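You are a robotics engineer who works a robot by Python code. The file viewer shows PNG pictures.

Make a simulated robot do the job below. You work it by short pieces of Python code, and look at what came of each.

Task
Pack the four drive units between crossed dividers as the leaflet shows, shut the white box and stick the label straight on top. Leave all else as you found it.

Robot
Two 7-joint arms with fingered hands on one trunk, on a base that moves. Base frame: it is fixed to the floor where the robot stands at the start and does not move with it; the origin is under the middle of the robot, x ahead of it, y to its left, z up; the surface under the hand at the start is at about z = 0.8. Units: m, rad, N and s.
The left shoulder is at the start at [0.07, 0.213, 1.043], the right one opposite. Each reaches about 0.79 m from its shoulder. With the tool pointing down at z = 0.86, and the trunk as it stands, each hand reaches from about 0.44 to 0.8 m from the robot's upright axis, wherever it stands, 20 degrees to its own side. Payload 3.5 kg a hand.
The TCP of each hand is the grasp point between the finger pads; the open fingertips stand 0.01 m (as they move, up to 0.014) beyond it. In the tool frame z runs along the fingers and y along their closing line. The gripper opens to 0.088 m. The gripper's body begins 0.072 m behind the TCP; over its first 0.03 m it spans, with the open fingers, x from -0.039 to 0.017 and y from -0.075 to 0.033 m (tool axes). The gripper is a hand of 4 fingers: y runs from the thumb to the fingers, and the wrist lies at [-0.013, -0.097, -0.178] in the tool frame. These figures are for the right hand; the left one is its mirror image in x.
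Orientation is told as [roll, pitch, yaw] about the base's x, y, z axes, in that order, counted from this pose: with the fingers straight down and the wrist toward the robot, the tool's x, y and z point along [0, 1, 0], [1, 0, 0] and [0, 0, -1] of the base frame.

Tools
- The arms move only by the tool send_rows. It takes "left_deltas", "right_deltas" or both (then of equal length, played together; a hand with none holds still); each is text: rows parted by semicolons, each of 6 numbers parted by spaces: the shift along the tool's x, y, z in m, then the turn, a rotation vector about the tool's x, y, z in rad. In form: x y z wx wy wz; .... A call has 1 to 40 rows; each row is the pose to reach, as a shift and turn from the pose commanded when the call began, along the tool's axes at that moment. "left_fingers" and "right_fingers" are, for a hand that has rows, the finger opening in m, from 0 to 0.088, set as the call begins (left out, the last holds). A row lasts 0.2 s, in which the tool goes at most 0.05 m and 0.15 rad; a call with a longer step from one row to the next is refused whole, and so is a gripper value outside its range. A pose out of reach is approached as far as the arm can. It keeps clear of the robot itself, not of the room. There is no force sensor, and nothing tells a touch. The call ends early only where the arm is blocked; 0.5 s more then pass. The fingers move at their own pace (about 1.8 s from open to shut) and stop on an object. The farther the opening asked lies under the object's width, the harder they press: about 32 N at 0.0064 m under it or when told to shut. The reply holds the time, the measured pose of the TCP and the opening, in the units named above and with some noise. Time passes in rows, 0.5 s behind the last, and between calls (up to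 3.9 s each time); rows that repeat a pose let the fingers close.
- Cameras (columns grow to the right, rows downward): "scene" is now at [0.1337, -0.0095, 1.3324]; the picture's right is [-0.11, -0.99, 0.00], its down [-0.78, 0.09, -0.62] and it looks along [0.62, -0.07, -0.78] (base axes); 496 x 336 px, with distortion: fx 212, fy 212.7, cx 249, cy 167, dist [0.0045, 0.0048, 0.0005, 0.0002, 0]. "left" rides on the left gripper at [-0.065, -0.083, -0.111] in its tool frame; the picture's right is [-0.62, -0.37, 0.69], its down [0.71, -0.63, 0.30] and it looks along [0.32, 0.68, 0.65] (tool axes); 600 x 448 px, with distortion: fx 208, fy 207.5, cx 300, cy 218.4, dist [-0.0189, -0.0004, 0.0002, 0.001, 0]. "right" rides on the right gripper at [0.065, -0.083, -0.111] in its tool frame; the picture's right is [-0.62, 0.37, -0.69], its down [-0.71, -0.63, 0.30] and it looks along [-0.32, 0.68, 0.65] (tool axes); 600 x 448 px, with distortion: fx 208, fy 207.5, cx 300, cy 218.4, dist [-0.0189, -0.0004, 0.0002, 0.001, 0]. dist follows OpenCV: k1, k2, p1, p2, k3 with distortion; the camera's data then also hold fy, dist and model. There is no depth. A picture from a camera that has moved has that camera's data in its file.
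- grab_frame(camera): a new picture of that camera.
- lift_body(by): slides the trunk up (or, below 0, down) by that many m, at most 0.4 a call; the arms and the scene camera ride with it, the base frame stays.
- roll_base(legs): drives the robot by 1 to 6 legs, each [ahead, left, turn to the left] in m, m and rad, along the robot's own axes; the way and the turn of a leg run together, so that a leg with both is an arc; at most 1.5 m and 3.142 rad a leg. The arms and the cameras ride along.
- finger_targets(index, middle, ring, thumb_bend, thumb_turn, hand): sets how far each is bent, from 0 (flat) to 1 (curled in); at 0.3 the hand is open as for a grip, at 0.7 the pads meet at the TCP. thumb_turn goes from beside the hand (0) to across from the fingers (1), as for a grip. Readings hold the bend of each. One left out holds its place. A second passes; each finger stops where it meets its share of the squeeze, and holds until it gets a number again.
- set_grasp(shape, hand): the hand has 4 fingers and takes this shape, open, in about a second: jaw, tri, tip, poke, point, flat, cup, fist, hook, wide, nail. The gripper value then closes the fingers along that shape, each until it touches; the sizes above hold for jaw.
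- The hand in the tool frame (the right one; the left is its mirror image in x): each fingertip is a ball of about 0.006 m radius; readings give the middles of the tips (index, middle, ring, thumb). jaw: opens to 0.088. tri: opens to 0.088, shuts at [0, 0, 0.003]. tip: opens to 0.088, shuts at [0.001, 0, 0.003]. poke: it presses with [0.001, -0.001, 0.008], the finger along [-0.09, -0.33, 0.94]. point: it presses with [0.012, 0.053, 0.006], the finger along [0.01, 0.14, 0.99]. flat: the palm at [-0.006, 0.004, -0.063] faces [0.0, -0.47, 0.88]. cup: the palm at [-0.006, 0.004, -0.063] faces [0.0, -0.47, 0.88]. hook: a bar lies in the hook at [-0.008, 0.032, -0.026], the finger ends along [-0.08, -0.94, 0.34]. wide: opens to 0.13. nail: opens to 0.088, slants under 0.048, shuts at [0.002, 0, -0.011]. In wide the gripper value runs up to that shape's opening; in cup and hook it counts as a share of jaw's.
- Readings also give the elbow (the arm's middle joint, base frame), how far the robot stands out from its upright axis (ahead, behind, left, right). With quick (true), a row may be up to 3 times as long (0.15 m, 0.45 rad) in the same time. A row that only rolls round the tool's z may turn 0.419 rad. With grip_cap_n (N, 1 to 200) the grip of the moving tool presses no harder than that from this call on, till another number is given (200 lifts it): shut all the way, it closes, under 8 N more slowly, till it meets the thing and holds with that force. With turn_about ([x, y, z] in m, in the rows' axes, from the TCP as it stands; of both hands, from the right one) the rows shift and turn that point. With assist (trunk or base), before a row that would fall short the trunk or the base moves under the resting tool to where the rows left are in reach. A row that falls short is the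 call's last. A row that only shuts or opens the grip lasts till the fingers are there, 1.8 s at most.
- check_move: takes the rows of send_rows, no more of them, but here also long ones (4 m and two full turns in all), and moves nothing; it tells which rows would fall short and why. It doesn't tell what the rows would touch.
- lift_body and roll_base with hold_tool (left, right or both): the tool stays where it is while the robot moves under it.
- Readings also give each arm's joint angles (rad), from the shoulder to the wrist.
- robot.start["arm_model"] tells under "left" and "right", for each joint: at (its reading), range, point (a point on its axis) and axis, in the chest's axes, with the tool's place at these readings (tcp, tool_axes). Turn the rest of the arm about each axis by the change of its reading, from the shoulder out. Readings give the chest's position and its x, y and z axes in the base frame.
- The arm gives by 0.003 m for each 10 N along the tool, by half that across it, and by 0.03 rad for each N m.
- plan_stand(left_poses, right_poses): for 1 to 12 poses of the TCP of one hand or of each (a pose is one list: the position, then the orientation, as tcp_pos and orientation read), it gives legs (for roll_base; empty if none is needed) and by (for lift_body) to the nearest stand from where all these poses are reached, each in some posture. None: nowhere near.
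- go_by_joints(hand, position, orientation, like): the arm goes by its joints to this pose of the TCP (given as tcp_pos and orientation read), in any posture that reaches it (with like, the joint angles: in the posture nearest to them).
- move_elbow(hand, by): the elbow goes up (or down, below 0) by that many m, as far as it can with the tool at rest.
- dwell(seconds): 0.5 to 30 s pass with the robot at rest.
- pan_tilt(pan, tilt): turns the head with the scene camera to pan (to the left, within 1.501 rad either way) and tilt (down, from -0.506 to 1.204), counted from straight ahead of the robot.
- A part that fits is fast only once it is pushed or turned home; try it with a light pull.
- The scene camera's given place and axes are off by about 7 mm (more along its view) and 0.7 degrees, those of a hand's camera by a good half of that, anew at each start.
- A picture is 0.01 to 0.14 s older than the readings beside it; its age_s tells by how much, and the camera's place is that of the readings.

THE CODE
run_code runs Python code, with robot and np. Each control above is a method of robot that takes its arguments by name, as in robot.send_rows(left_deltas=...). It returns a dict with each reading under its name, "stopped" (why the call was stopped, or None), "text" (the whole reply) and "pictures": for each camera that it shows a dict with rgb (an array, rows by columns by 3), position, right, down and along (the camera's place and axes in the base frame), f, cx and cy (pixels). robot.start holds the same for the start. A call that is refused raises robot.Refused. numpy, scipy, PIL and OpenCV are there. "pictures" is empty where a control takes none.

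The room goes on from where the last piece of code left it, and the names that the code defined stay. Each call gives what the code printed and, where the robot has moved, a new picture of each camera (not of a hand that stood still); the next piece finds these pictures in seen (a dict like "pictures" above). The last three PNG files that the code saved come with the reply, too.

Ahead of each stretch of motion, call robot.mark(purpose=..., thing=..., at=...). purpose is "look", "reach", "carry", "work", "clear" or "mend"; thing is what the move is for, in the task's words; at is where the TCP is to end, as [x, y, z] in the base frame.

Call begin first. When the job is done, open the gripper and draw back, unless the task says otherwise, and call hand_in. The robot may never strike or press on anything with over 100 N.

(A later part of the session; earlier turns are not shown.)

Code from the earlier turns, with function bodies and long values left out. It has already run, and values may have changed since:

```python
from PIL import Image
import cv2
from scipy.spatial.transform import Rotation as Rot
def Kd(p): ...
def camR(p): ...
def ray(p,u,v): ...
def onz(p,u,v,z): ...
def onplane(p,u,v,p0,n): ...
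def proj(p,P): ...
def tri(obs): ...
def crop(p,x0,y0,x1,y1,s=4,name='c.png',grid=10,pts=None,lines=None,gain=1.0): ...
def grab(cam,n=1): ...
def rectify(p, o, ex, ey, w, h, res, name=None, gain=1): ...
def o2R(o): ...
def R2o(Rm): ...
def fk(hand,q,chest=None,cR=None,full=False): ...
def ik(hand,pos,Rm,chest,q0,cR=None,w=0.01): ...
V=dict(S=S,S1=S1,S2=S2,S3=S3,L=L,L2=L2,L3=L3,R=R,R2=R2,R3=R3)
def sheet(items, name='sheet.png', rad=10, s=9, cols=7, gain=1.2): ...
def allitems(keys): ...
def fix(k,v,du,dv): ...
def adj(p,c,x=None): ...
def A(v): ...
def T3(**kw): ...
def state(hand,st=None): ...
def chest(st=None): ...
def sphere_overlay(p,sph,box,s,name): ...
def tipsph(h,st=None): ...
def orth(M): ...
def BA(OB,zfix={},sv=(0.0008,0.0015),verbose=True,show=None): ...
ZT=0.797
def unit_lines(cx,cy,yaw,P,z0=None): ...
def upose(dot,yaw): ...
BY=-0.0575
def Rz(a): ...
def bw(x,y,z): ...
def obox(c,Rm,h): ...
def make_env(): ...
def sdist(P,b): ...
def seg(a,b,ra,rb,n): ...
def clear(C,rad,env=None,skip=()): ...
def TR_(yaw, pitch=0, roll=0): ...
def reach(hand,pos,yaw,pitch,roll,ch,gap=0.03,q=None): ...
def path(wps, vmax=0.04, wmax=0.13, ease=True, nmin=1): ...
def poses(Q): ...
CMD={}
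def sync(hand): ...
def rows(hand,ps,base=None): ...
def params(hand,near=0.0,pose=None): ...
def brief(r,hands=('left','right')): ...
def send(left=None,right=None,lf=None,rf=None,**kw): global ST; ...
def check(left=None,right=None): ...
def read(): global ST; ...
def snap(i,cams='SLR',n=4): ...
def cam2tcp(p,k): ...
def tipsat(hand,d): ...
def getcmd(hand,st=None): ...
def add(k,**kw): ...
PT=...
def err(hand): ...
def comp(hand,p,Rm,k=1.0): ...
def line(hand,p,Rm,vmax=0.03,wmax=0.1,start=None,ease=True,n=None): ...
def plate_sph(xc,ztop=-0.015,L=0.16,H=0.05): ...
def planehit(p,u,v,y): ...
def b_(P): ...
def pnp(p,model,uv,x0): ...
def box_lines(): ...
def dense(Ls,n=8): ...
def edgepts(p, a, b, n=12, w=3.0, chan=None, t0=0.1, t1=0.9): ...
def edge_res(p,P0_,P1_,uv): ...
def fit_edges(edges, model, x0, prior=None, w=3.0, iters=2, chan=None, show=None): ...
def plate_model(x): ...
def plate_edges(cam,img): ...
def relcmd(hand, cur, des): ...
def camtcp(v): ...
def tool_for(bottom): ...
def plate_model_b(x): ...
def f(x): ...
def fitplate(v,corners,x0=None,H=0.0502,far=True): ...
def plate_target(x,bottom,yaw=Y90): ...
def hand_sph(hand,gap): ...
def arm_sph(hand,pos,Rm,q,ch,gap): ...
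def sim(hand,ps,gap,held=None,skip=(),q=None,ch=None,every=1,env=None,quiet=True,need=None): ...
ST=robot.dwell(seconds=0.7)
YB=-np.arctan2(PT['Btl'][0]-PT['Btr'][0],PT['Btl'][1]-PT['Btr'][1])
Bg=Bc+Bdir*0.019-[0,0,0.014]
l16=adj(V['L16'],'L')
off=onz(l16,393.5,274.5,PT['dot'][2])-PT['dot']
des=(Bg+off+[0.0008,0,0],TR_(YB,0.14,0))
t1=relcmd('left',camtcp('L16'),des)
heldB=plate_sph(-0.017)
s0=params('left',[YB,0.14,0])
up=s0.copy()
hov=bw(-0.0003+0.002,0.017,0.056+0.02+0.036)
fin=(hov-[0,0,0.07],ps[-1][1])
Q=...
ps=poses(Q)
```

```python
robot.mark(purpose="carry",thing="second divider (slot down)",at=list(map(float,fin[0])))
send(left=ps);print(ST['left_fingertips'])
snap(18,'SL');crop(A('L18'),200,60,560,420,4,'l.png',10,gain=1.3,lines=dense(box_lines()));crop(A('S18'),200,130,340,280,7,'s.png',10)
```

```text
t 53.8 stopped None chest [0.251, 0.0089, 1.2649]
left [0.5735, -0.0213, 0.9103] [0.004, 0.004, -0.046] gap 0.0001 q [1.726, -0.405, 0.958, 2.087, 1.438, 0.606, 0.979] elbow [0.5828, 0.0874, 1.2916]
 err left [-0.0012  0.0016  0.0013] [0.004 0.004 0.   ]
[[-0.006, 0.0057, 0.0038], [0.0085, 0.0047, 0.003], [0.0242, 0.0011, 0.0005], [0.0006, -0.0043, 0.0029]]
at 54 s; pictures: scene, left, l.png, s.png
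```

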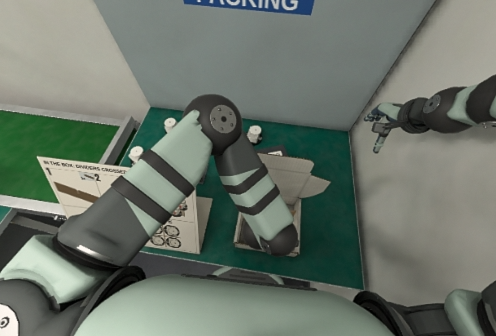

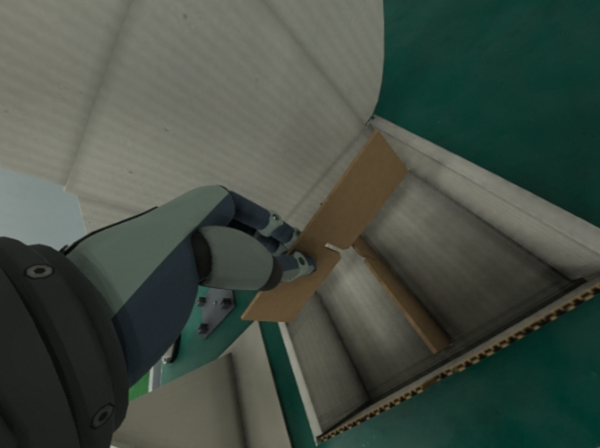

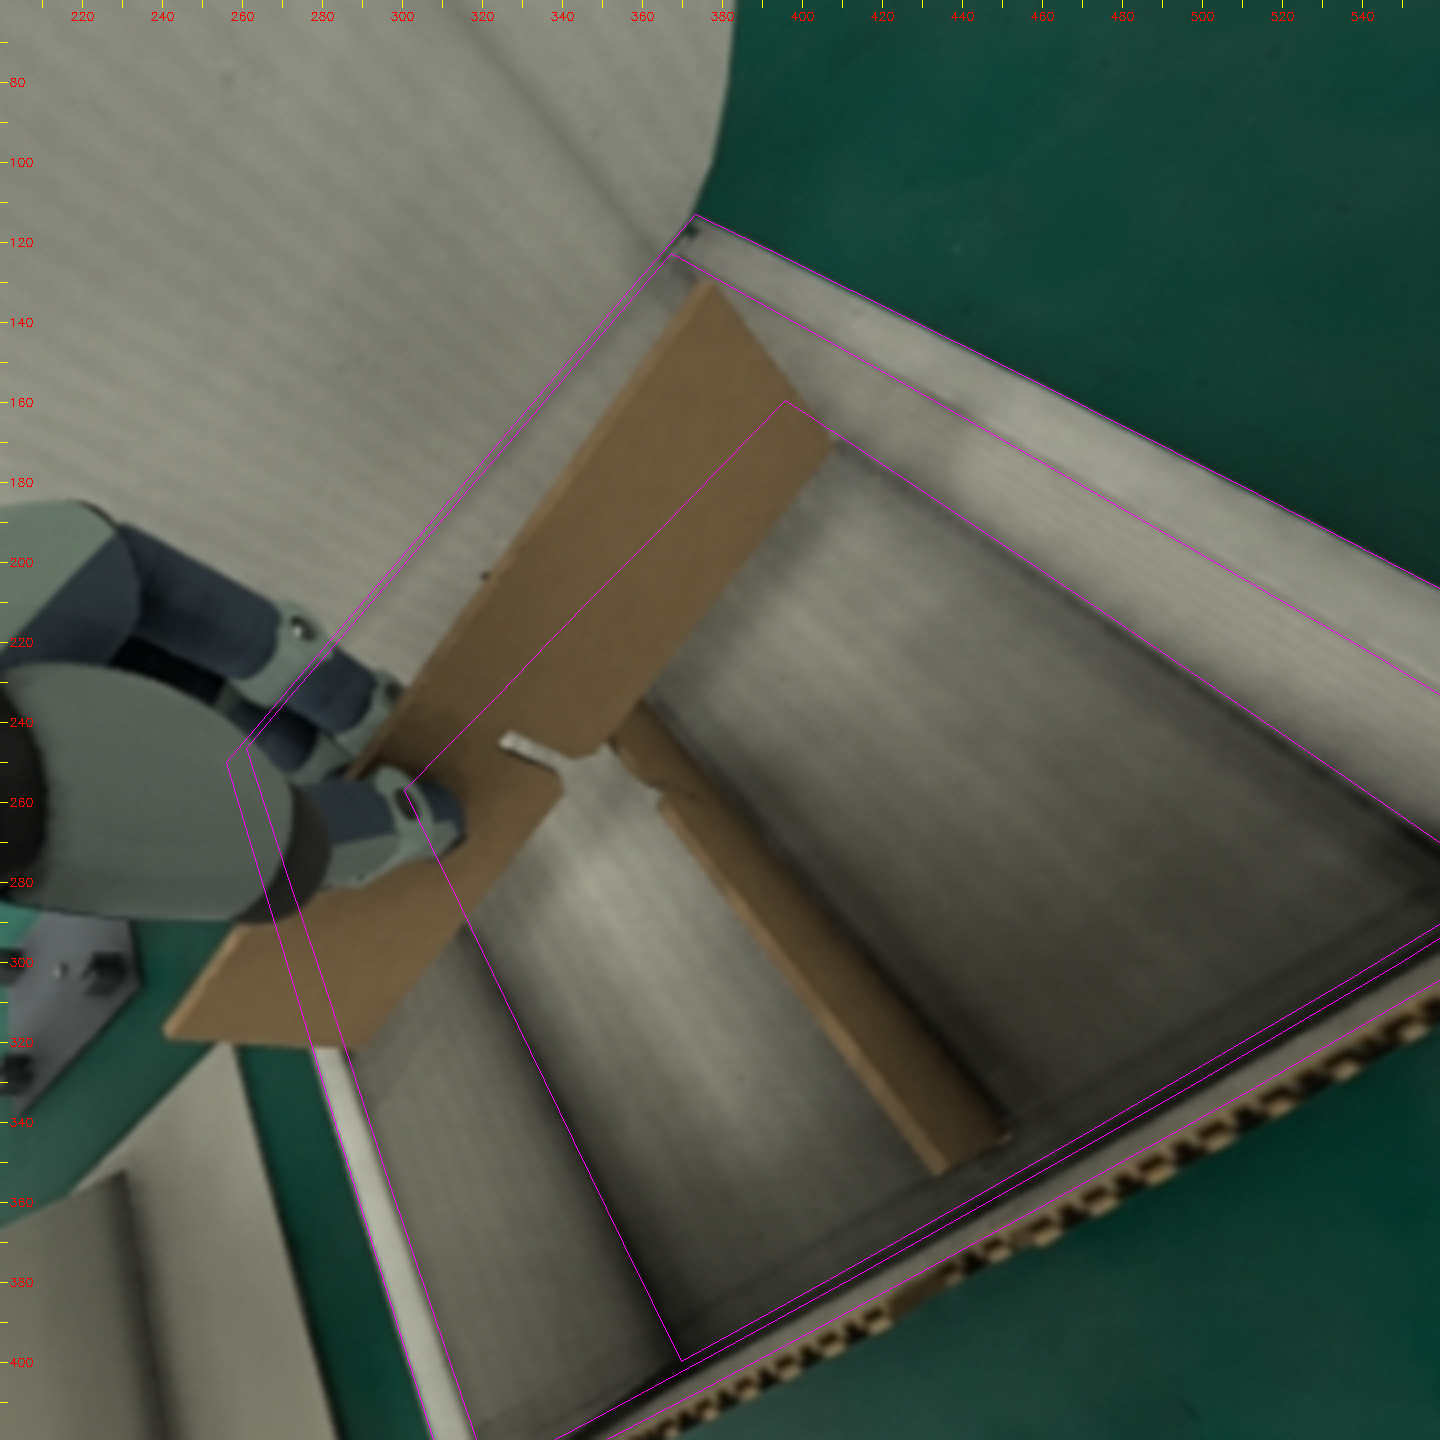

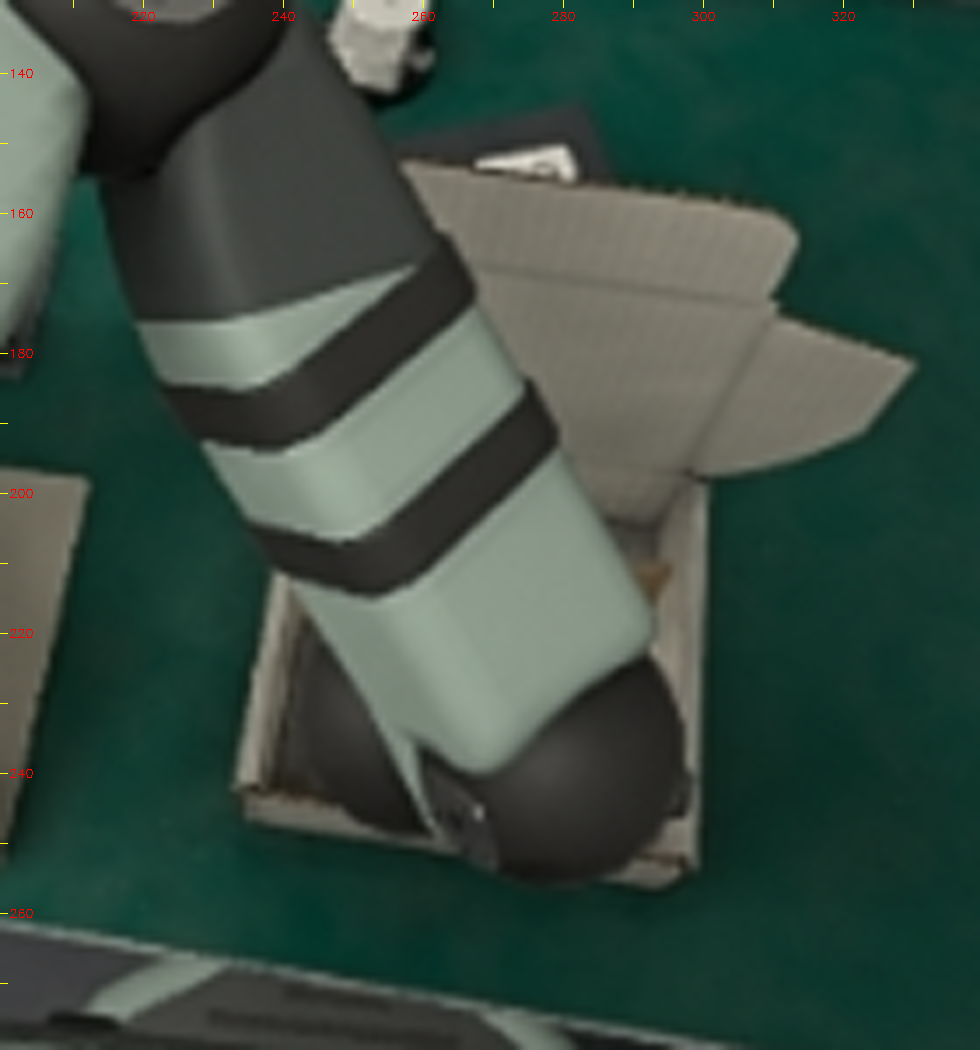

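```python
xB=fitplate('L18',dict(tNc=(378,130.5),bNc=(408.5,170.5),tFc=(241,319),bFc=(290,321.5)))
def A_model(x):  # box frame: x,y,zfloor,yaw,tilt -> base
    M={}
    for a,sx in(('N',-1),('F',1)):
        for b,z in(('t',1),('b',0)):
            for c_,sy in(('c',-1),('f',1)):
                M[b+a+c_]=bw(*(Rot.from_euler('xz',[x[4],x[3]]).apply([sx*0.08,sy*0.0015,z*0.0502])+x[:3]))
    return M
def fitA(v,x0=(-0.0003,-0.0004,0.0058,0.011,0),t1=0.42):
    cam=adj(V[v],'L');e=[(cam,V[v],'tNf','tFf',0.02,t1),(cam,V[v],'tNc','bNc',0.1,0.8),(cam,V[v],'bNc','bFc',0.03,t1,[1,0,-1])]
    x,d=fit_edges(e,A_model,x0,prior=[0.003,0.003,0.001,0.02,0.004],w=2.5);return x
xa=fitA('L18')
M=A_model(xa);tp,Rt=camtcp('L18');MB={k:tp+Rt@q_ for k,q_ in plate_model_b(xB).items()}
def wire(M): return [np.array([M[k] for k in ks]) for ks in(['tNc','tFc','bFc','bNc','tNc'],['tNf','tFf'])]
crop(adj(V['L18'],'L'),310,220,470,370,8,'l.png',10,gain=1.6,lines=dense(wire(M)+wire(MB)),pts=[(M['tNc']+M['tFf'])/2,(MB['bNc']+MB['bFc'])/2,(MB['bNc']+MB['tFc'])/2])
print('B slot mouth',b_(tp+Rt@xB[:3]))
```

```text
x [-0.0168  0.0024  0.0375  0.0529  0.017  -0.1767  0.16    0.05    0.003 ] 
sd [0.0001 0.0002 0.0003 0.0048 0.003  0.0027 0.0002 0.0002 0.0001]
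[('tNf-tFf', 30, 0.03, 0.25), ('bNc-bFc', 27, -0.0, 0.18), ('tNc-bNc', 12, -0.04, 0.19), ('tNf-tFf', 6, 0.01, 0.04), ('bNc-bFc', 21, 0.01, 0.13), ('tFc-bFc', 12, 0.12, 0.45)]
{'tNc': array([ 0.0189, -0.0757,  0.1222]), 'bNc': array([ 0.0161, -0.0749,  0.0722]), 'tFc': array([-0.011 ,  0.0814,  0.1265]), 'bFc': array([-0.0138,  0.0823,  0.0765])}
x [-0.0006  0.0002  0.0054  0.0175  0.0163] 
sd [0.0001 0.0003 0.0011 0.0019 0.0023]
[('tNf-tFf', 33, 0.01, 0.09), ('tNc-bNc', 6, 0.24, 0.65), ('bNc-bFc', 27, -0.01, 0.25)]
B slot mouth [0.0026 0.004  0.0743]
at 54 s; pictures: l.png
```

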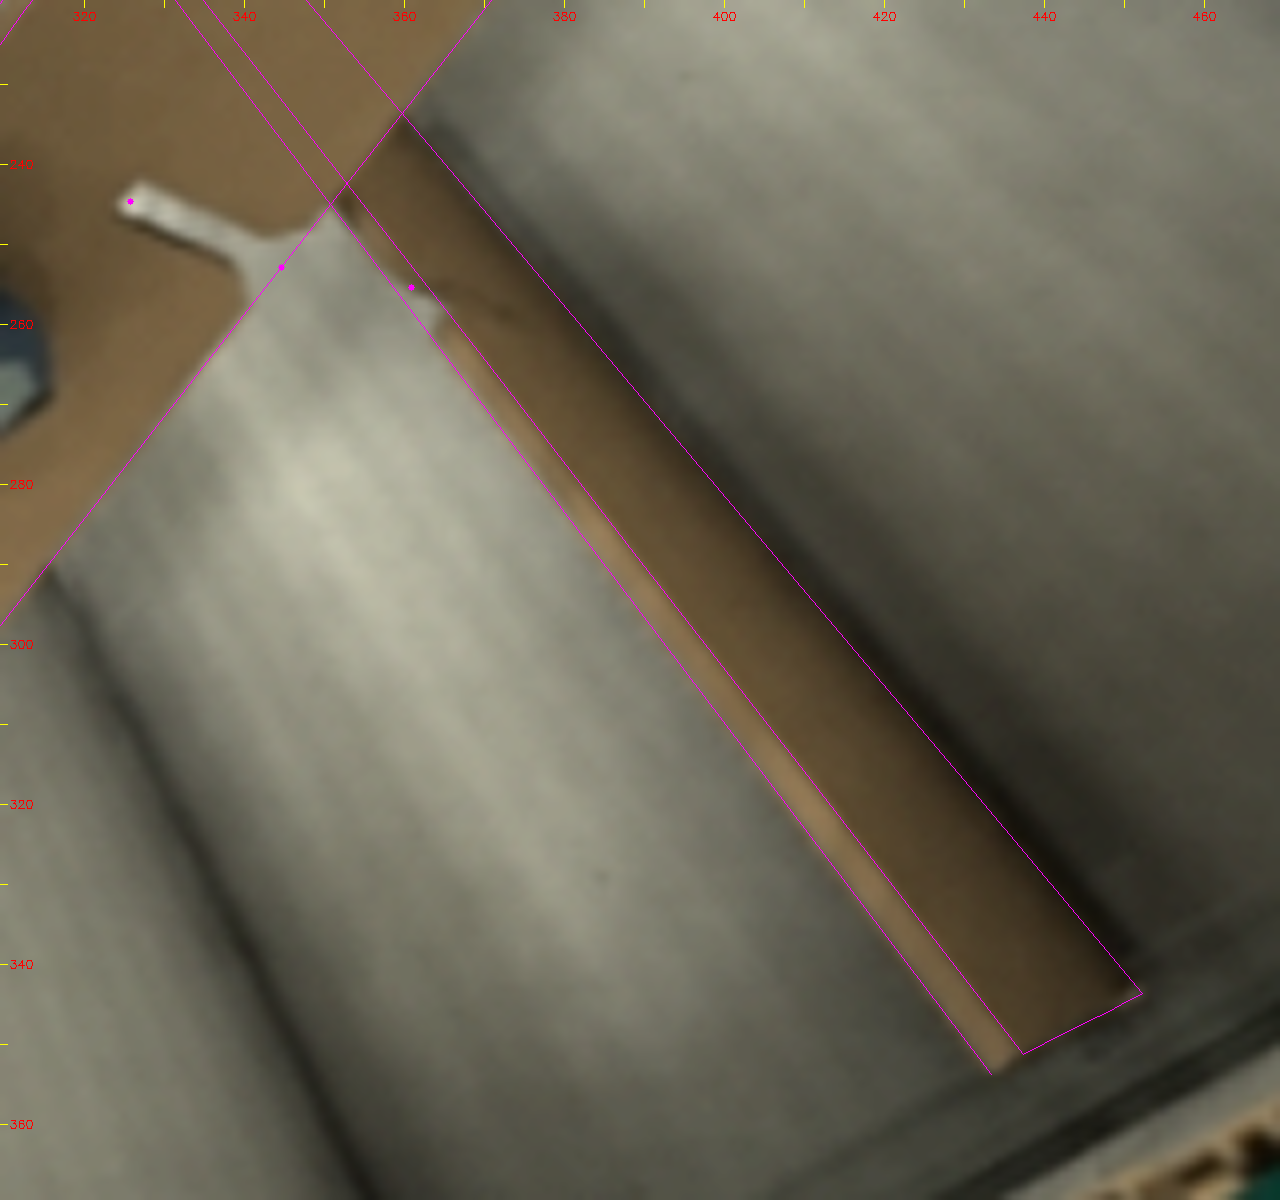

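```python
l18=adj(V['L18'],'L');nA=Rz(BY+xa[3])@[0,1,0]
print('slot end',b_(onplane(l18,374.3,259.3,M['tNc'],nA)),'slot mid',b_(onplane(l18,366,255.2,M['tNc'],nA)),'mouth',b_(onz(l18,364.5,261,ZT+0.0556)),b_(onz(l18,352,244.5,ZT+0.0556)))
SLOT=np.array([0.0,-0.0004]);YAW_B=BY+0.014
t1=relcmd('left',camtcp('L18'),plate_target(xB,bw(*SLOT,0.060),YAW_B));print(params('left',0,t1))
ps=line('left',*t1,n=4,ease=False)
fin=(t1[0]-[0,0,0.055],t1[1])
sim('left',ps+[fin],0.0,skip=('table',),need={'leaflet':0.02,'*':-0.01});check(left=ps+[fin])
send(left=ps)
snap(19,'L');xB=fitplate('L19',dict(tNc=(378,130.5),bNc=(408.5,170.5),tFc=(241,319),bFc=(290,321.5)))
xa=fitA('L19',t1=0.38)
M=A_model(xa);tp,Rt=camtcp('L19');MB={k:tp+Rt@q_ for k,q_ in plate_model_b(xB).items()}
crop(adj(V['L19'],'L'),300,220,460,380,8,'l.png',10,gain=1.6,lines=dense(wire(M)+wire(MB)),pts=[(M['tNc']+M['tFf'])/2,(MB['bNc']+MB['bFc'])/2,(MB['bNc']+MB['tFc'])/2])
print('B slot mouth',b_(tp+Rt@xB[:3]))
```

```text
slot end [-0.001  -0.0021  0.0328] slot mid [ 0.0005 -0.0021  0.0472] mouth [-0.0065 -0.0002  0.0556] [ 0.0131 -0.      0.0556]
[ 0.5729 -0.026   0.8942 -0.2205 -0.056  -0.0172]
worst {'divA': (-0.001, 2, 4), 'bfront': (0.044, 31, 4), 'bleft': (0.047, 21, 4), 'bback': (0.048, 19, 4), 'lid': (0.048, 19, 4), 'wings': (0.048, 19, 4)} ikerr 0.0000 q [ 1.52 -0.4   0.73  1.93  1.24  0.92  0.71]
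every row is in reach
left fingertips at the last pose, as now bent (base frame): [[0.577, -0.033, 0.836], [0.579, -0.018, 0.837], [0.58, -0.003, 0.84], [0.569, -0.025, 0.837]]
t 55.0 stopped None chest [0.2512, 0.009, 1.2649]
left [0.5731, -0.0246, 0.8932] [-0.014, -0.05, -0.222] gap 0.0001 q [1.693, -0.417, 0.857, 2.103, 1.361, 0.803, 0.871] elbow [0.5815, 0.0854, 1.2757]
 err left [ 0.0002  0.0014 -0.001 ] [ 0.004  0.005 -0.001]
x [-0.0167  0.0028  0.0375  0.042   0.0177 -0.1784  0.16    0.0501  0.003 ] 
sd [0.0001 0.0002 0.0002 0.004  0.003  0.0026 0.0002 0.0002 0.0001]
[('tNf-tFf', 30, -0.01, 0.12), ('bNc-bFc', 27, 0.01, 0.13), ('tNc-bNc', 12, 0.0, 0.15), ('tNf-tFf', 6, 0.06, 0.16), ('bNc-bFc', 21, 0.0, 0.05), ('tFc-bFc', 12, 0.06, 0.37)]
{'tNc': array([-0.0003, -0.0814,  0.1094]), 'bNc': array([ 0.0002, -0.0815,  0.0593]), 'tFc': array([-0.0027,  0.0786,  0.109 ]), 'bFc': array([-0.0022,  0.0785,  0.0589])}
x [-0.0022 -0.0007  0.0053  0.0153  0.0128] 
sd [0.0002 0.0002 0.0012 0.0021 0.0022]
[('tNf-tFf', 30, 0.02, 0.15), ('tNc-bNc', 6, 0.03, 0.51), ('bNc-bFc', 27, -0.02, 0.24)]
B slot mouth [ 0.0005 -0.0015  0.0591]
at 55 s; pictures: scene, left, l.png
```

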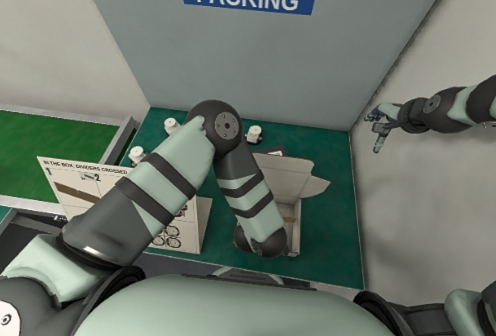

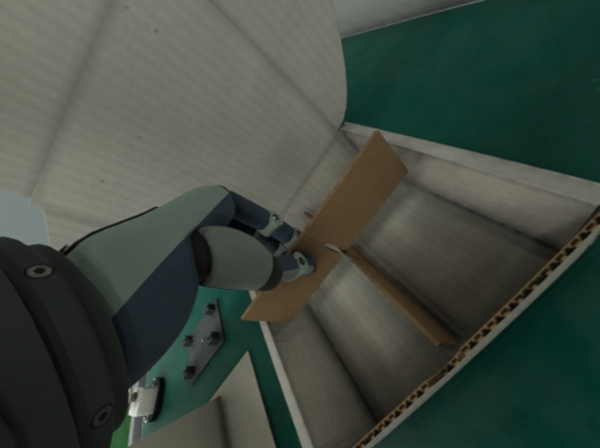

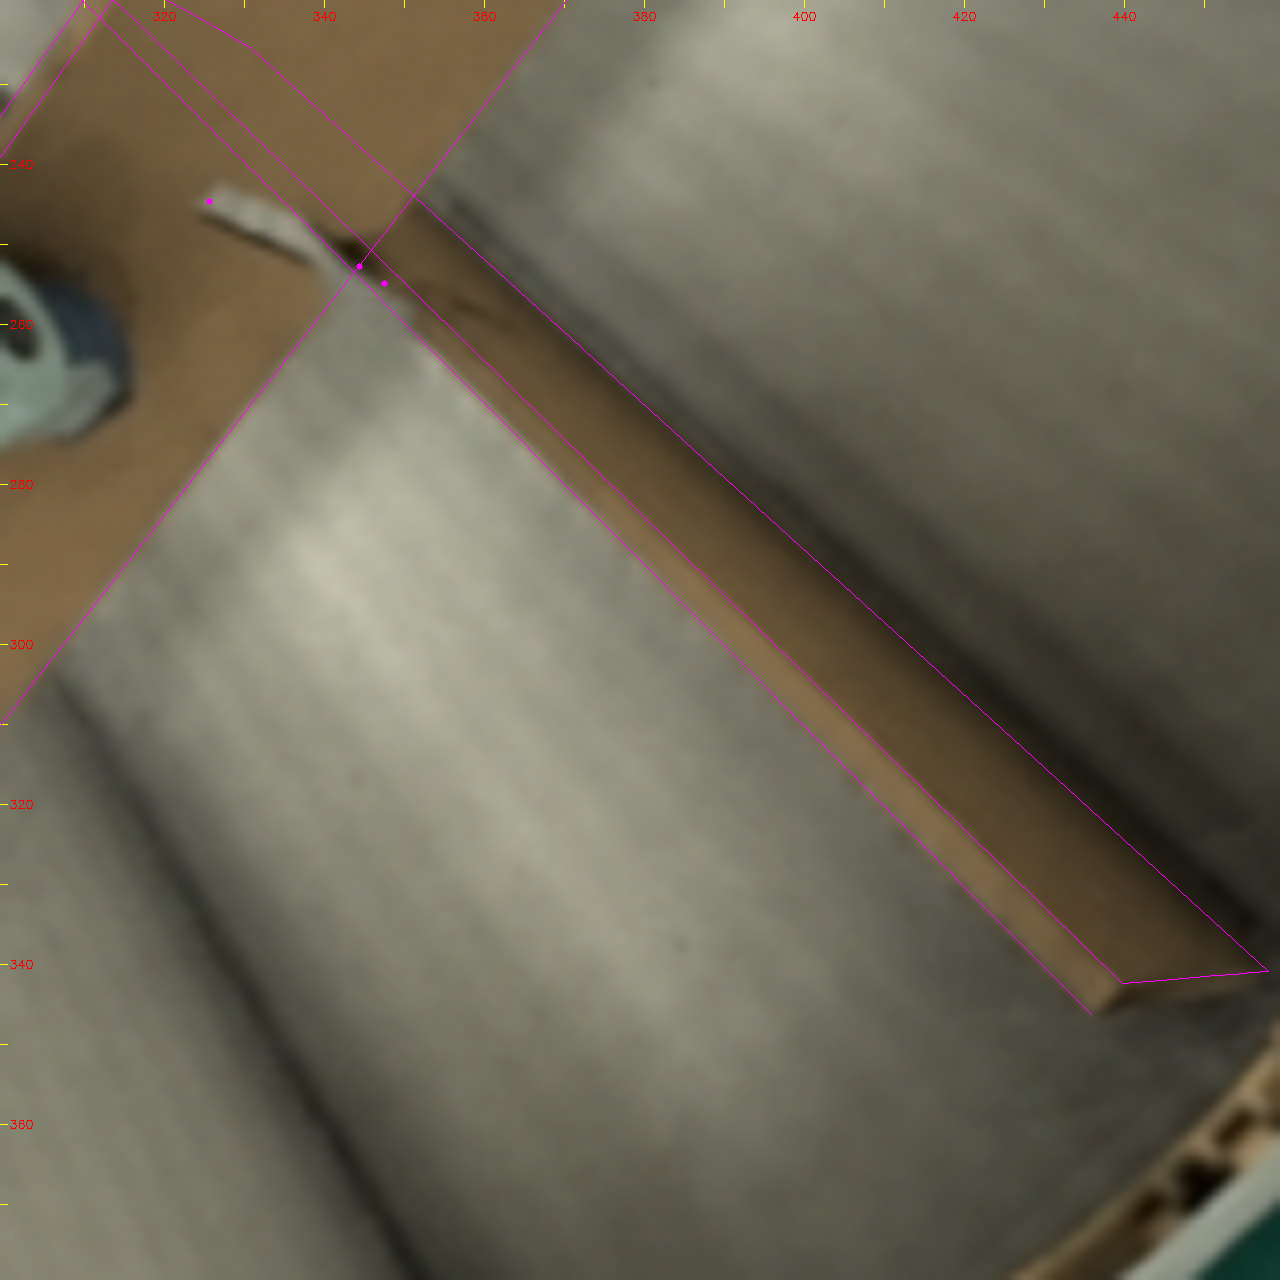

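```python
cur=camtcp('L19')
ta=relcmd('left',cur,plate_target(xB,bw(-0.0018,-0.0011,0.054),YAW_B));tb=relcmd('left',cur,plate_target(xB,bw(-0.0018,-0.0011,0.022),YAW_B))
ps=[ta]+line('left',*tb,start=ta,n=5,ease=False)
robot.mark(purpose="work",thing="second divider onto the first",at=list(map(float,tb[0]-[0,0,0.016])))
send(left=ps)
snap(20,'L');xB2=fitplate('L20',dict(tNc=(378,130.5),bNc=(408.5,170.5),tFc=(241,319),bFc=(290,321.5)))
crop(adj(V['L20'],'L'),230,120,470,380,5,'l.png',10,gain=1.6)
```

```text
t 56.7 stopped None chest [0.2522, 0.011, 1.2672]
left [0.5718, -0.0248, 0.8573] [-0.014, -0.042, -0.218] gap 0.0001 q [1.536, -0.368, 0.805, 1.986, 1.33, 0.902, 0.744] elbow [0.5875, 0.0987, 1.2389]
 err left [0.0008 0.0008 0.0001] [0.003 0.003 0.004]
x [-0.0168  0.0028  0.0379  0.0344  0.0214 -0.1719  0.16    0.0503  0.003 ] 
sd [0.0001 0.0002 0.0003 0.0045 0.0037 0.0038 0.0002 0.0002 0.0001]
[('tNf-tFf', 30, -0.02, 0.09), ('bNc-bFc', 27, 0.06, 0.51), ('tNc-bNc', 12, -0.01, 0.15), ('tNf-tFf', 6, 0.13, 0.09), ('bNc-bFc', 21, -0.47, 0.91), ('tFc-bFc', 12, 0.01, 0.2)]
{'tNc': array([-0.0013, -0.0823,  0.0723]), 'bNc': array([-0.0009, -0.0823,  0.022 ]), 'tFc': array([-0.0027,  0.0776,  0.0725]), 'bFc': array([-0.0023,  0.0777,  0.0223])}
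at 57 s; pictures: scene, left, l.png
```

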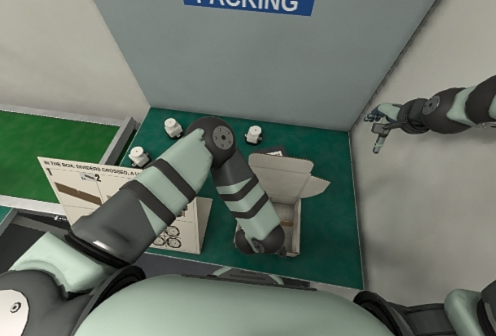

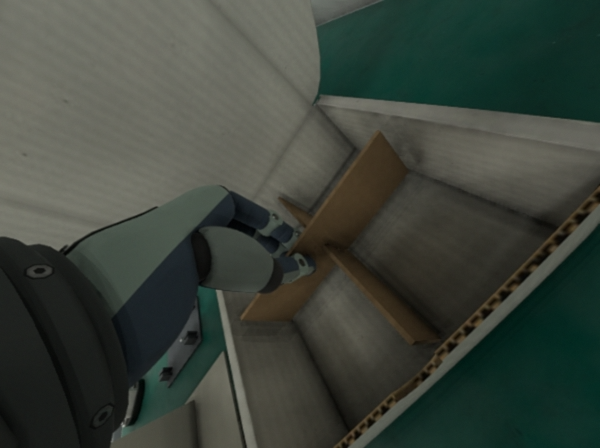

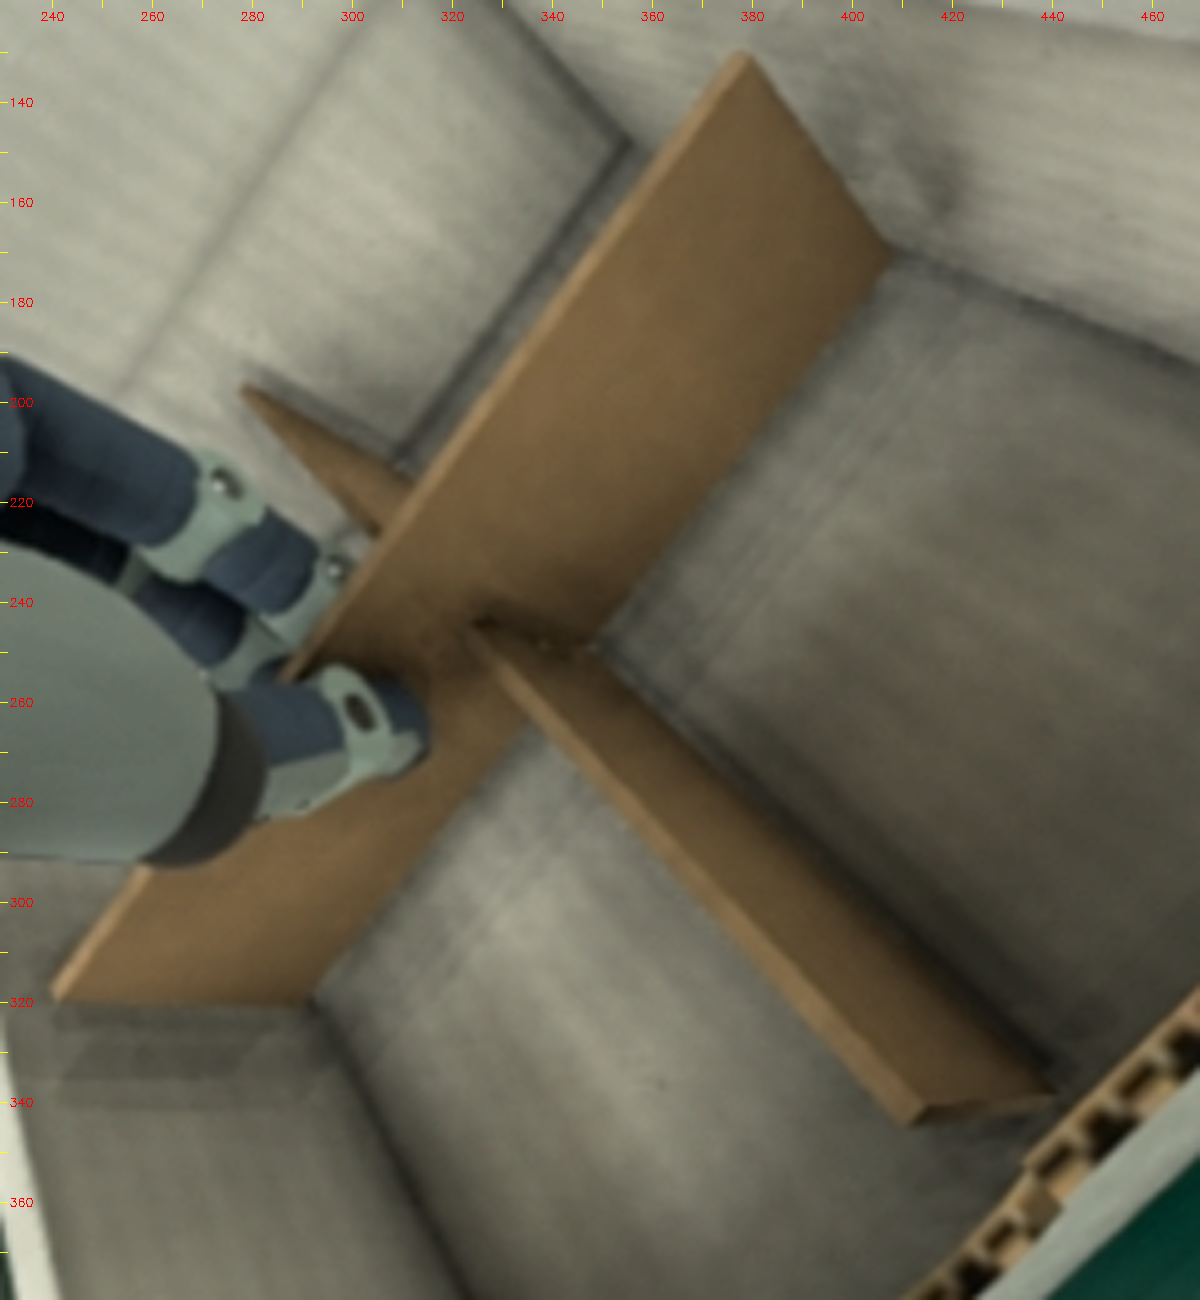

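```python
p_,R_=CMD['left']
ps=line('left',p_+Rz(BY)@[0.001,0.0015,0]-[0,0,0.021],R_,n=4,ease=False)
send(left=ps);print(ST['left_fingertips'])
snap(21,'L');xB3=fitplate('L21',dict(tNc=(378,130.5),bNc=(408.5,170.5),tFc=(241,319),bFc=(290,321.5)))
xa=fitA('L21',t1=0.38)
crop(adj(V['L21'],'L'),230,120,470,380,5,'l.png',10,gain=1.6)
```

```text
t 58.0 stopped None chest [0.2509, 0.0104, 1.2655]
left [0.574, -0.0249, 0.8379] [-0.014, -0.048, -0.222] gap 0.0001 q [1.452, -0.319, 0.801, 1.923, 1.306, 0.967, 0.642] elbow [0.5885, 0.1092, 1.2149]
 err left [ 0.002  -0.0007  0.0017] [ 0.002 -0.003 -0.   ]
[[-0.0045, 0.005, 0.003], [0.0085, 0.0047, 0.003], [0.0232, 0.0023, -0.0016], [0.0001, -0.0053, 0.0024]]
x [-0.0163  0.0024  0.0363  0.0255  0.0203 -0.1624  0.16    0.0501  0.003 ] 
sd [0.0001 0.0002 0.0003 0.0039 0.0029 0.0025 0.0002 0.0002 0.0001]
[('tNf-tFf', 33, -0.01, 0.14), ('bNc-bFc', 27, 0.02, 0.1), ('tNc-bNc', 12, -0.04, 0.2), ('tNf-tFf', 6, 0.02, 0.13), ('bNc-bFc', 21, -0.02, 0.09), ('tFc-bFc', 12, 0.01, 0.16)]
{'tNc': array([-0.0012, -0.0803,  0.0551]), 'bNc': array([-0.0001, -0.0803,  0.005 ]), 'tFc': array([-0.0009,  0.0797,  0.0552]), 'bFc': array([0.0002, 0.0797, 0.0051])}
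x [-0.0006  0.      0.0028  0.0151  0.0056] 
sd [0.0004 0.0005 0.0022 0.0015 0.0063]
[('tNf-tFf', 36, -0.0, 0.23), ('tNc-bNc', 6, 0.05, 0.31), ('bNc-bFc', 30, -0.06, 0.34)]
at 58 s; pictures: scene, left, l.png
```

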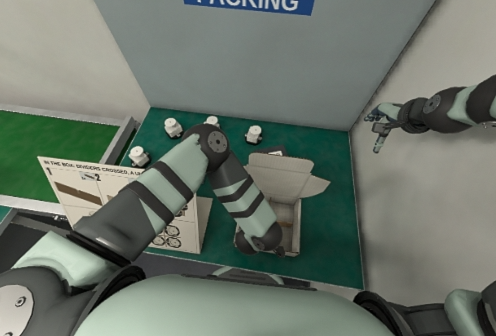

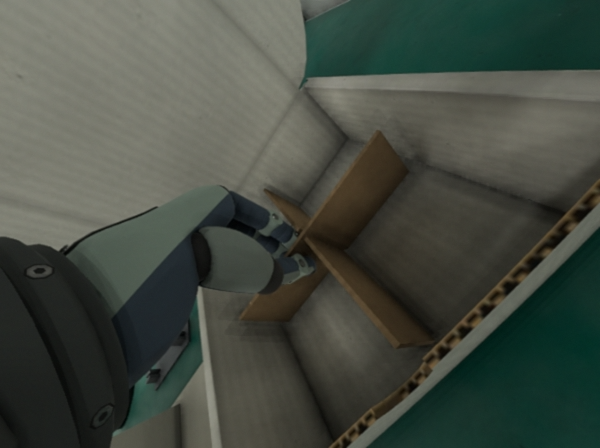

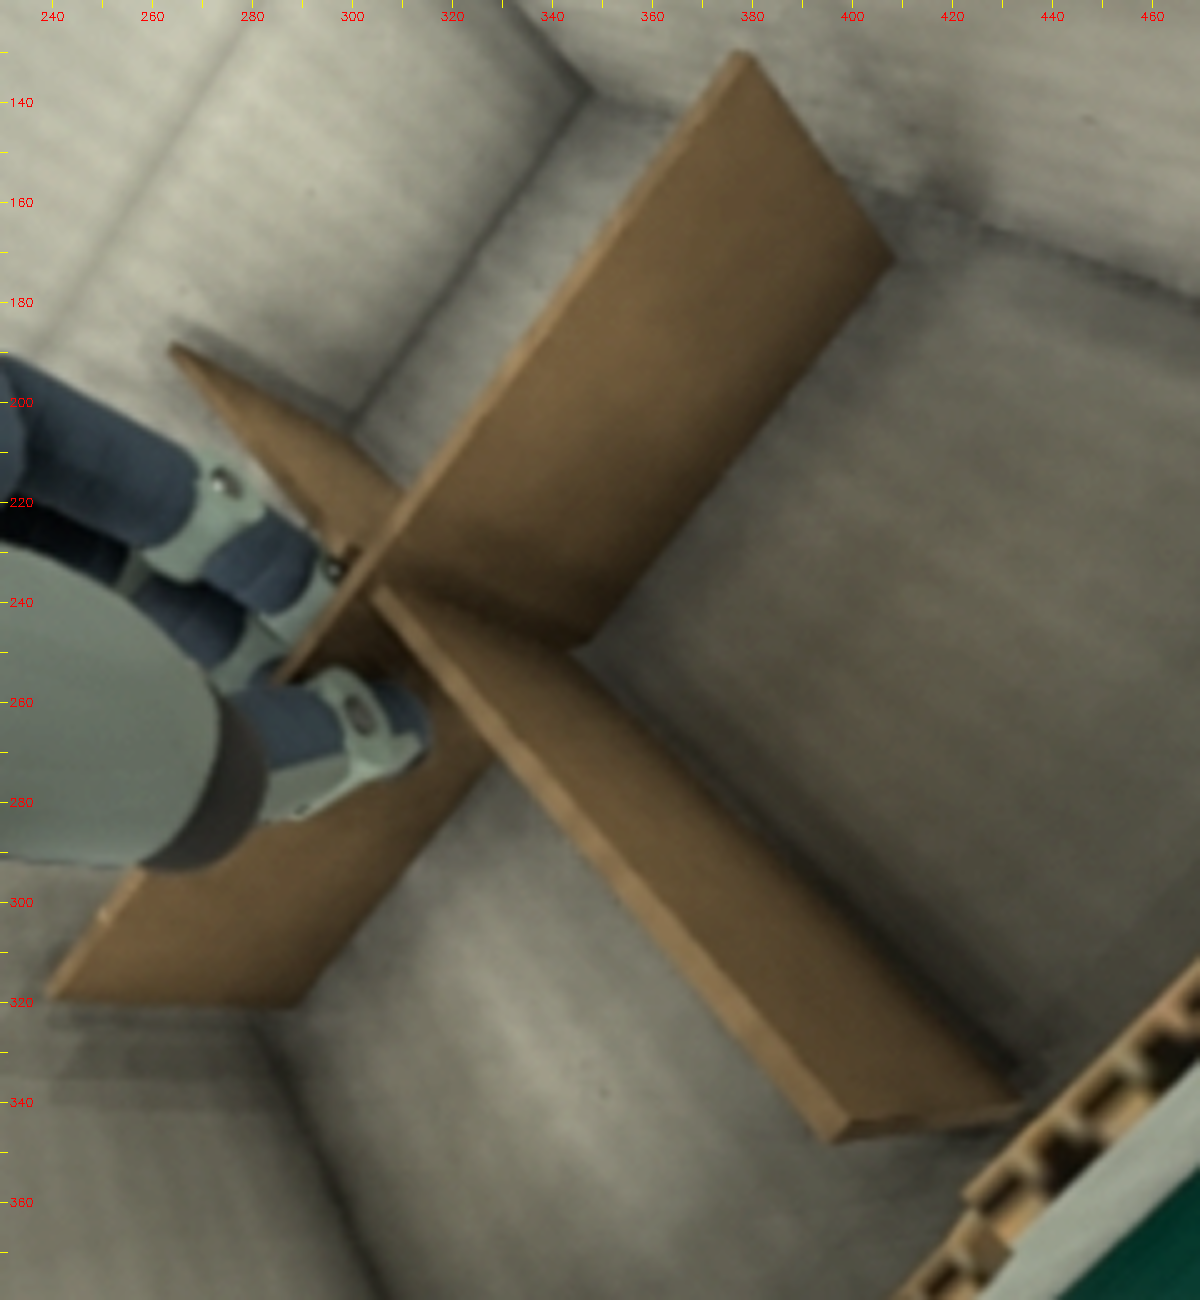

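```python
p_,R_=CMD['left'];pHome=p_.copy()
send(left=[(p_-[0,0,0.003],R_)]*2)
send(left=[(p_+[0,0,0.003],R_),(p_+[0,0,0.009],R_)])
snap(22,'L');xB4=fitplate('L22',dict(tNc=(378,130.5),bNc=(408.5,170.5),tFc=(241,319),bFc=(290,321.5)))
a=np.hstack([cv2.resize(np.clip(V[v]['rgb'][170:360,250:450]*1.6,0,255).astype(np.uint8),None,fx=3.5,fy=3.5,interpolation=cv2.INTER_CUBIC) for v in('L21','L22')]);Image.fromarray(a).save('a.png')
```

```text
t 58.4 stopped None chest [0.2504, 0.0105, 1.2654]
left [0.5741, -0.025, 0.8375] [-0.014, -0.05, -0.222] gap 0.0001 q [1.45, -0.319, 0.799, 1.922, 1.302, 0.969, 0.639] elbow [0.5894, 0.1123, 1.2128]
 err left [ 0.0021 -0.0008  0.0043] [ 0.001 -0.005 -0.   ]
t 59.3 stopped None chest [0.2515, 0.0097, 1.2651]
left [0.5718, -0.0244, 0.8452] [-0.016, -0.045, -0.222] gap 0.0001 q [1.468, -0.325, 0.819, 1.951, 1.344, 0.953, 0.684] elbow [0.5876, 0.1101, 1.2181]
 err left [-0.0002 -0.0002  0.    ] [ 0.     0.001 -0.   ]
x [-0.0162  0.0009  0.0344  0.0261 -0.0244 -0.1038  0.16    0.0502  0.003 ] 
sd [0.0001 0.0002 0.0003 0.0044 0.0045 0.0034 0.0002 0.0002 0.0001]
[('tNf-tFf', 33, 0.05, 1.05), ('bNc-bFc', 30, -0.04, 0.16), ('tNc-bNc', 12, 0.18, 0.89), ('tNf-tFf', 6, -0.28, 0.13), ('bNc-bFc', 18, 0.04, 0.36), ('tFc-bFc', 12, 0.0, 0.22)]
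{'tNc': array([-0.0089, -0.0774,  0.0679]), 'bNc': array([-0.0082, -0.0796,  0.0178]), 'tFc': array([0.0008, 0.0822, 0.0611]), 'bFc': array([0.0015, 0.08  , 0.011 ])}
at 59 s; pictures: scene, left, a.png
```

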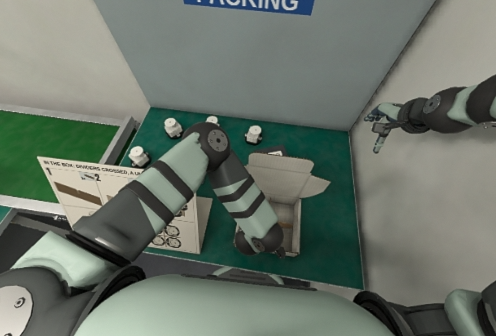

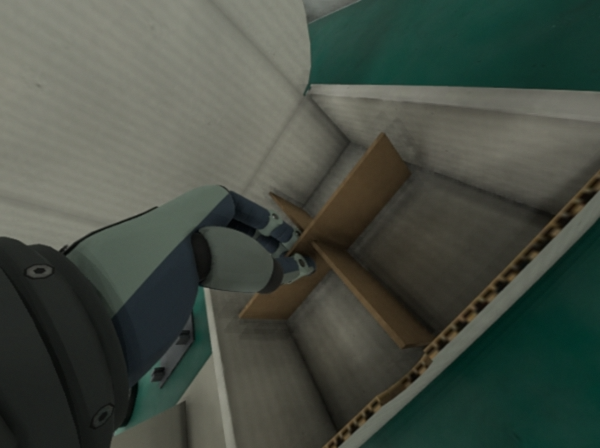

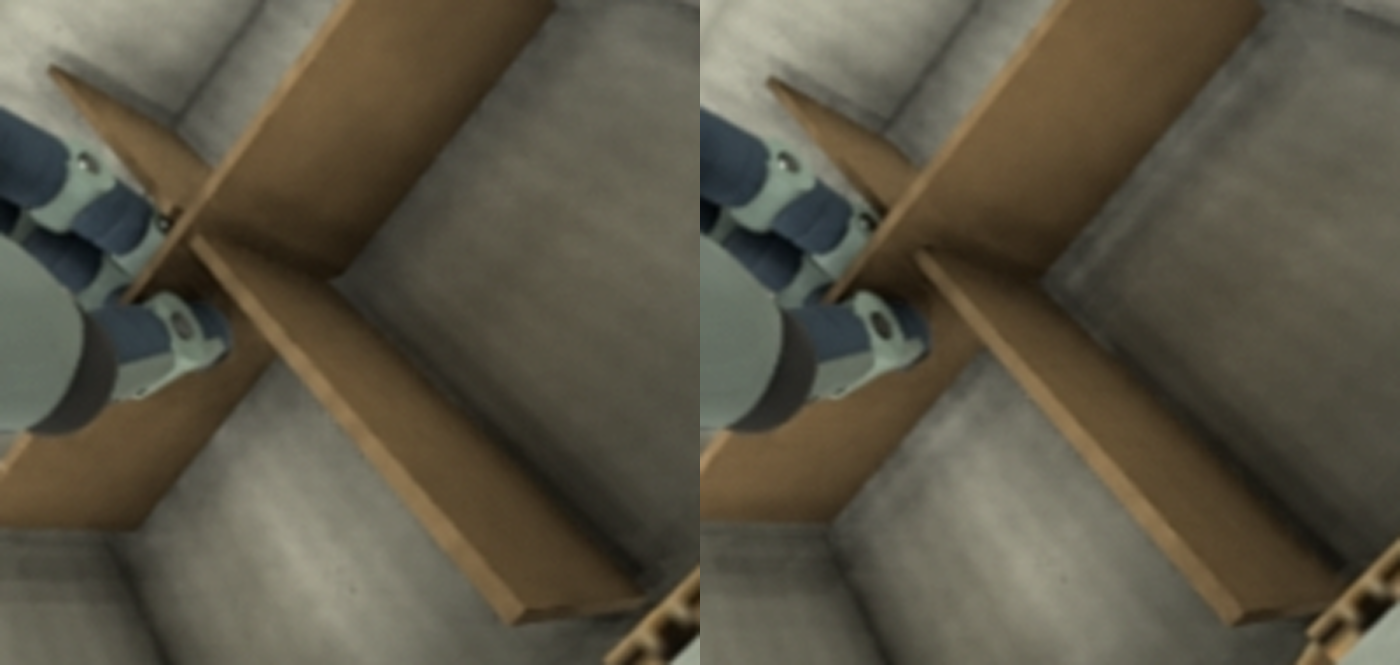

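```python
xB4=fitplate('L22',dict(tNc=(385,133.5),bNc=(411,172),tFc=(239,319.5),bFc=(288,319.5)))
xa=fitA('L22',t1=0.38)
cur=camtcp('L22')
ta=relcmd('left',cur,plate_target(xB4,bw(0.0,-0.0003,0.011),BY+0.004));tb=relcmd('left',cur,plate_target(xB4,bw(0.0005,-0.0003,0.002),BY+0.004))
ps=[ta]+line('left',*tb,start=ta,n=2,ease=False)+[tb]
send(left=ps)
snap(23,'L');xB5=fitplate('L23',dict(tNc=(385,133.5),bNc=(411,172),tFc=(239,319.5),bFc=(288,319.5)))
crop(adj(V['L23'],'L'),230,120,470,380,5,'l.png',10,gain=1.6)
```

```text
x [-0.016   0.0027  0.0372  0.0099  0.0268 -0.1326  0.16    0.0502  0.003 ] 
sd [0.0001 0.0002 0.0003 0.0036 0.0031 0.0025 0.0002 0.0002 0.0001]
[('tNf-tFf', 33, -0.01, 0.11), ('bNc-bFc', 27, 0.04, 0.14), ('tNc-bNc', 12, -0.1, 0.43), ('tNf-tFf', 6, 0.07, 0.06), ('bNc-bFc', 18, -0.14, 0.35), ('tFc-bFc', 12, 0.0, 0.09)]
{'tNc': array([-0.0056, -0.0802,  0.0613]), 'bNc': array([-0.0038, -0.0799,  0.0112]), 'tFc': array([-0.0008,  0.0798,  0.0623]), 'bFc': array([0.001 , 0.08  , 0.0121])}
x [-0.0012  0.      0.0052  0.0145  0.0069] 
sd [0.0002 0.0003 0.0011 0.0016 0.0032]
[('tNf-tFf', 36, 0.0, 0.11), ('tNc-bNc', 6, 0.03, 0.34), ('bNc-bFc', 30, 0.03, 0.31)]
t 60.5 stopped None chest [0.2514, 0.0089, 1.2662]
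left [0.573, -0.0243, 0.8385] [-0.025, -0.013, -0.19] gap 0.0001 q [1.461, -0.302, 0.82, 1.923, 1.281, 0.927, 0.627] elbow [0.5886, 0.1162, 1.2153]
 err left [-0.0002  0.0001  0.0031] [ 0.002 -0.002 -0.003]
x [-0.016   0.0026  0.0367  0.0067  0.0237 -0.1324  0.1601  0.0479  0.0029] 
sd [0.0001 0.0003 0.0004 0.0078 0.0035 0.0027 0.0002 0.0005 0.0001]
[('tNf-tFf', 33, -0.01, 0.15), ('bNc-bFc', 27, 0.0, 0.1), ('tNc-bNc', 12, -0.08, 0.35), ('tNf-tFf', 6, 0.03, 0.16), ('bNc-bFc', 21, 0.07, 0.24), ('tFc-bFc', 12, 0.07, 0.27)]
{'tNc': array([-0.0015, -0.081 ,  0.0529]), 'bNc': array([-0.0012, -0.0811,  0.005 ]), 'tFc': array([-0.0013,  0.0791,  0.0525]), 'bFc': array([-0.001 ,  0.079 ,  0.0046])}
at 60 s; pictures: scene, left, l.png
```

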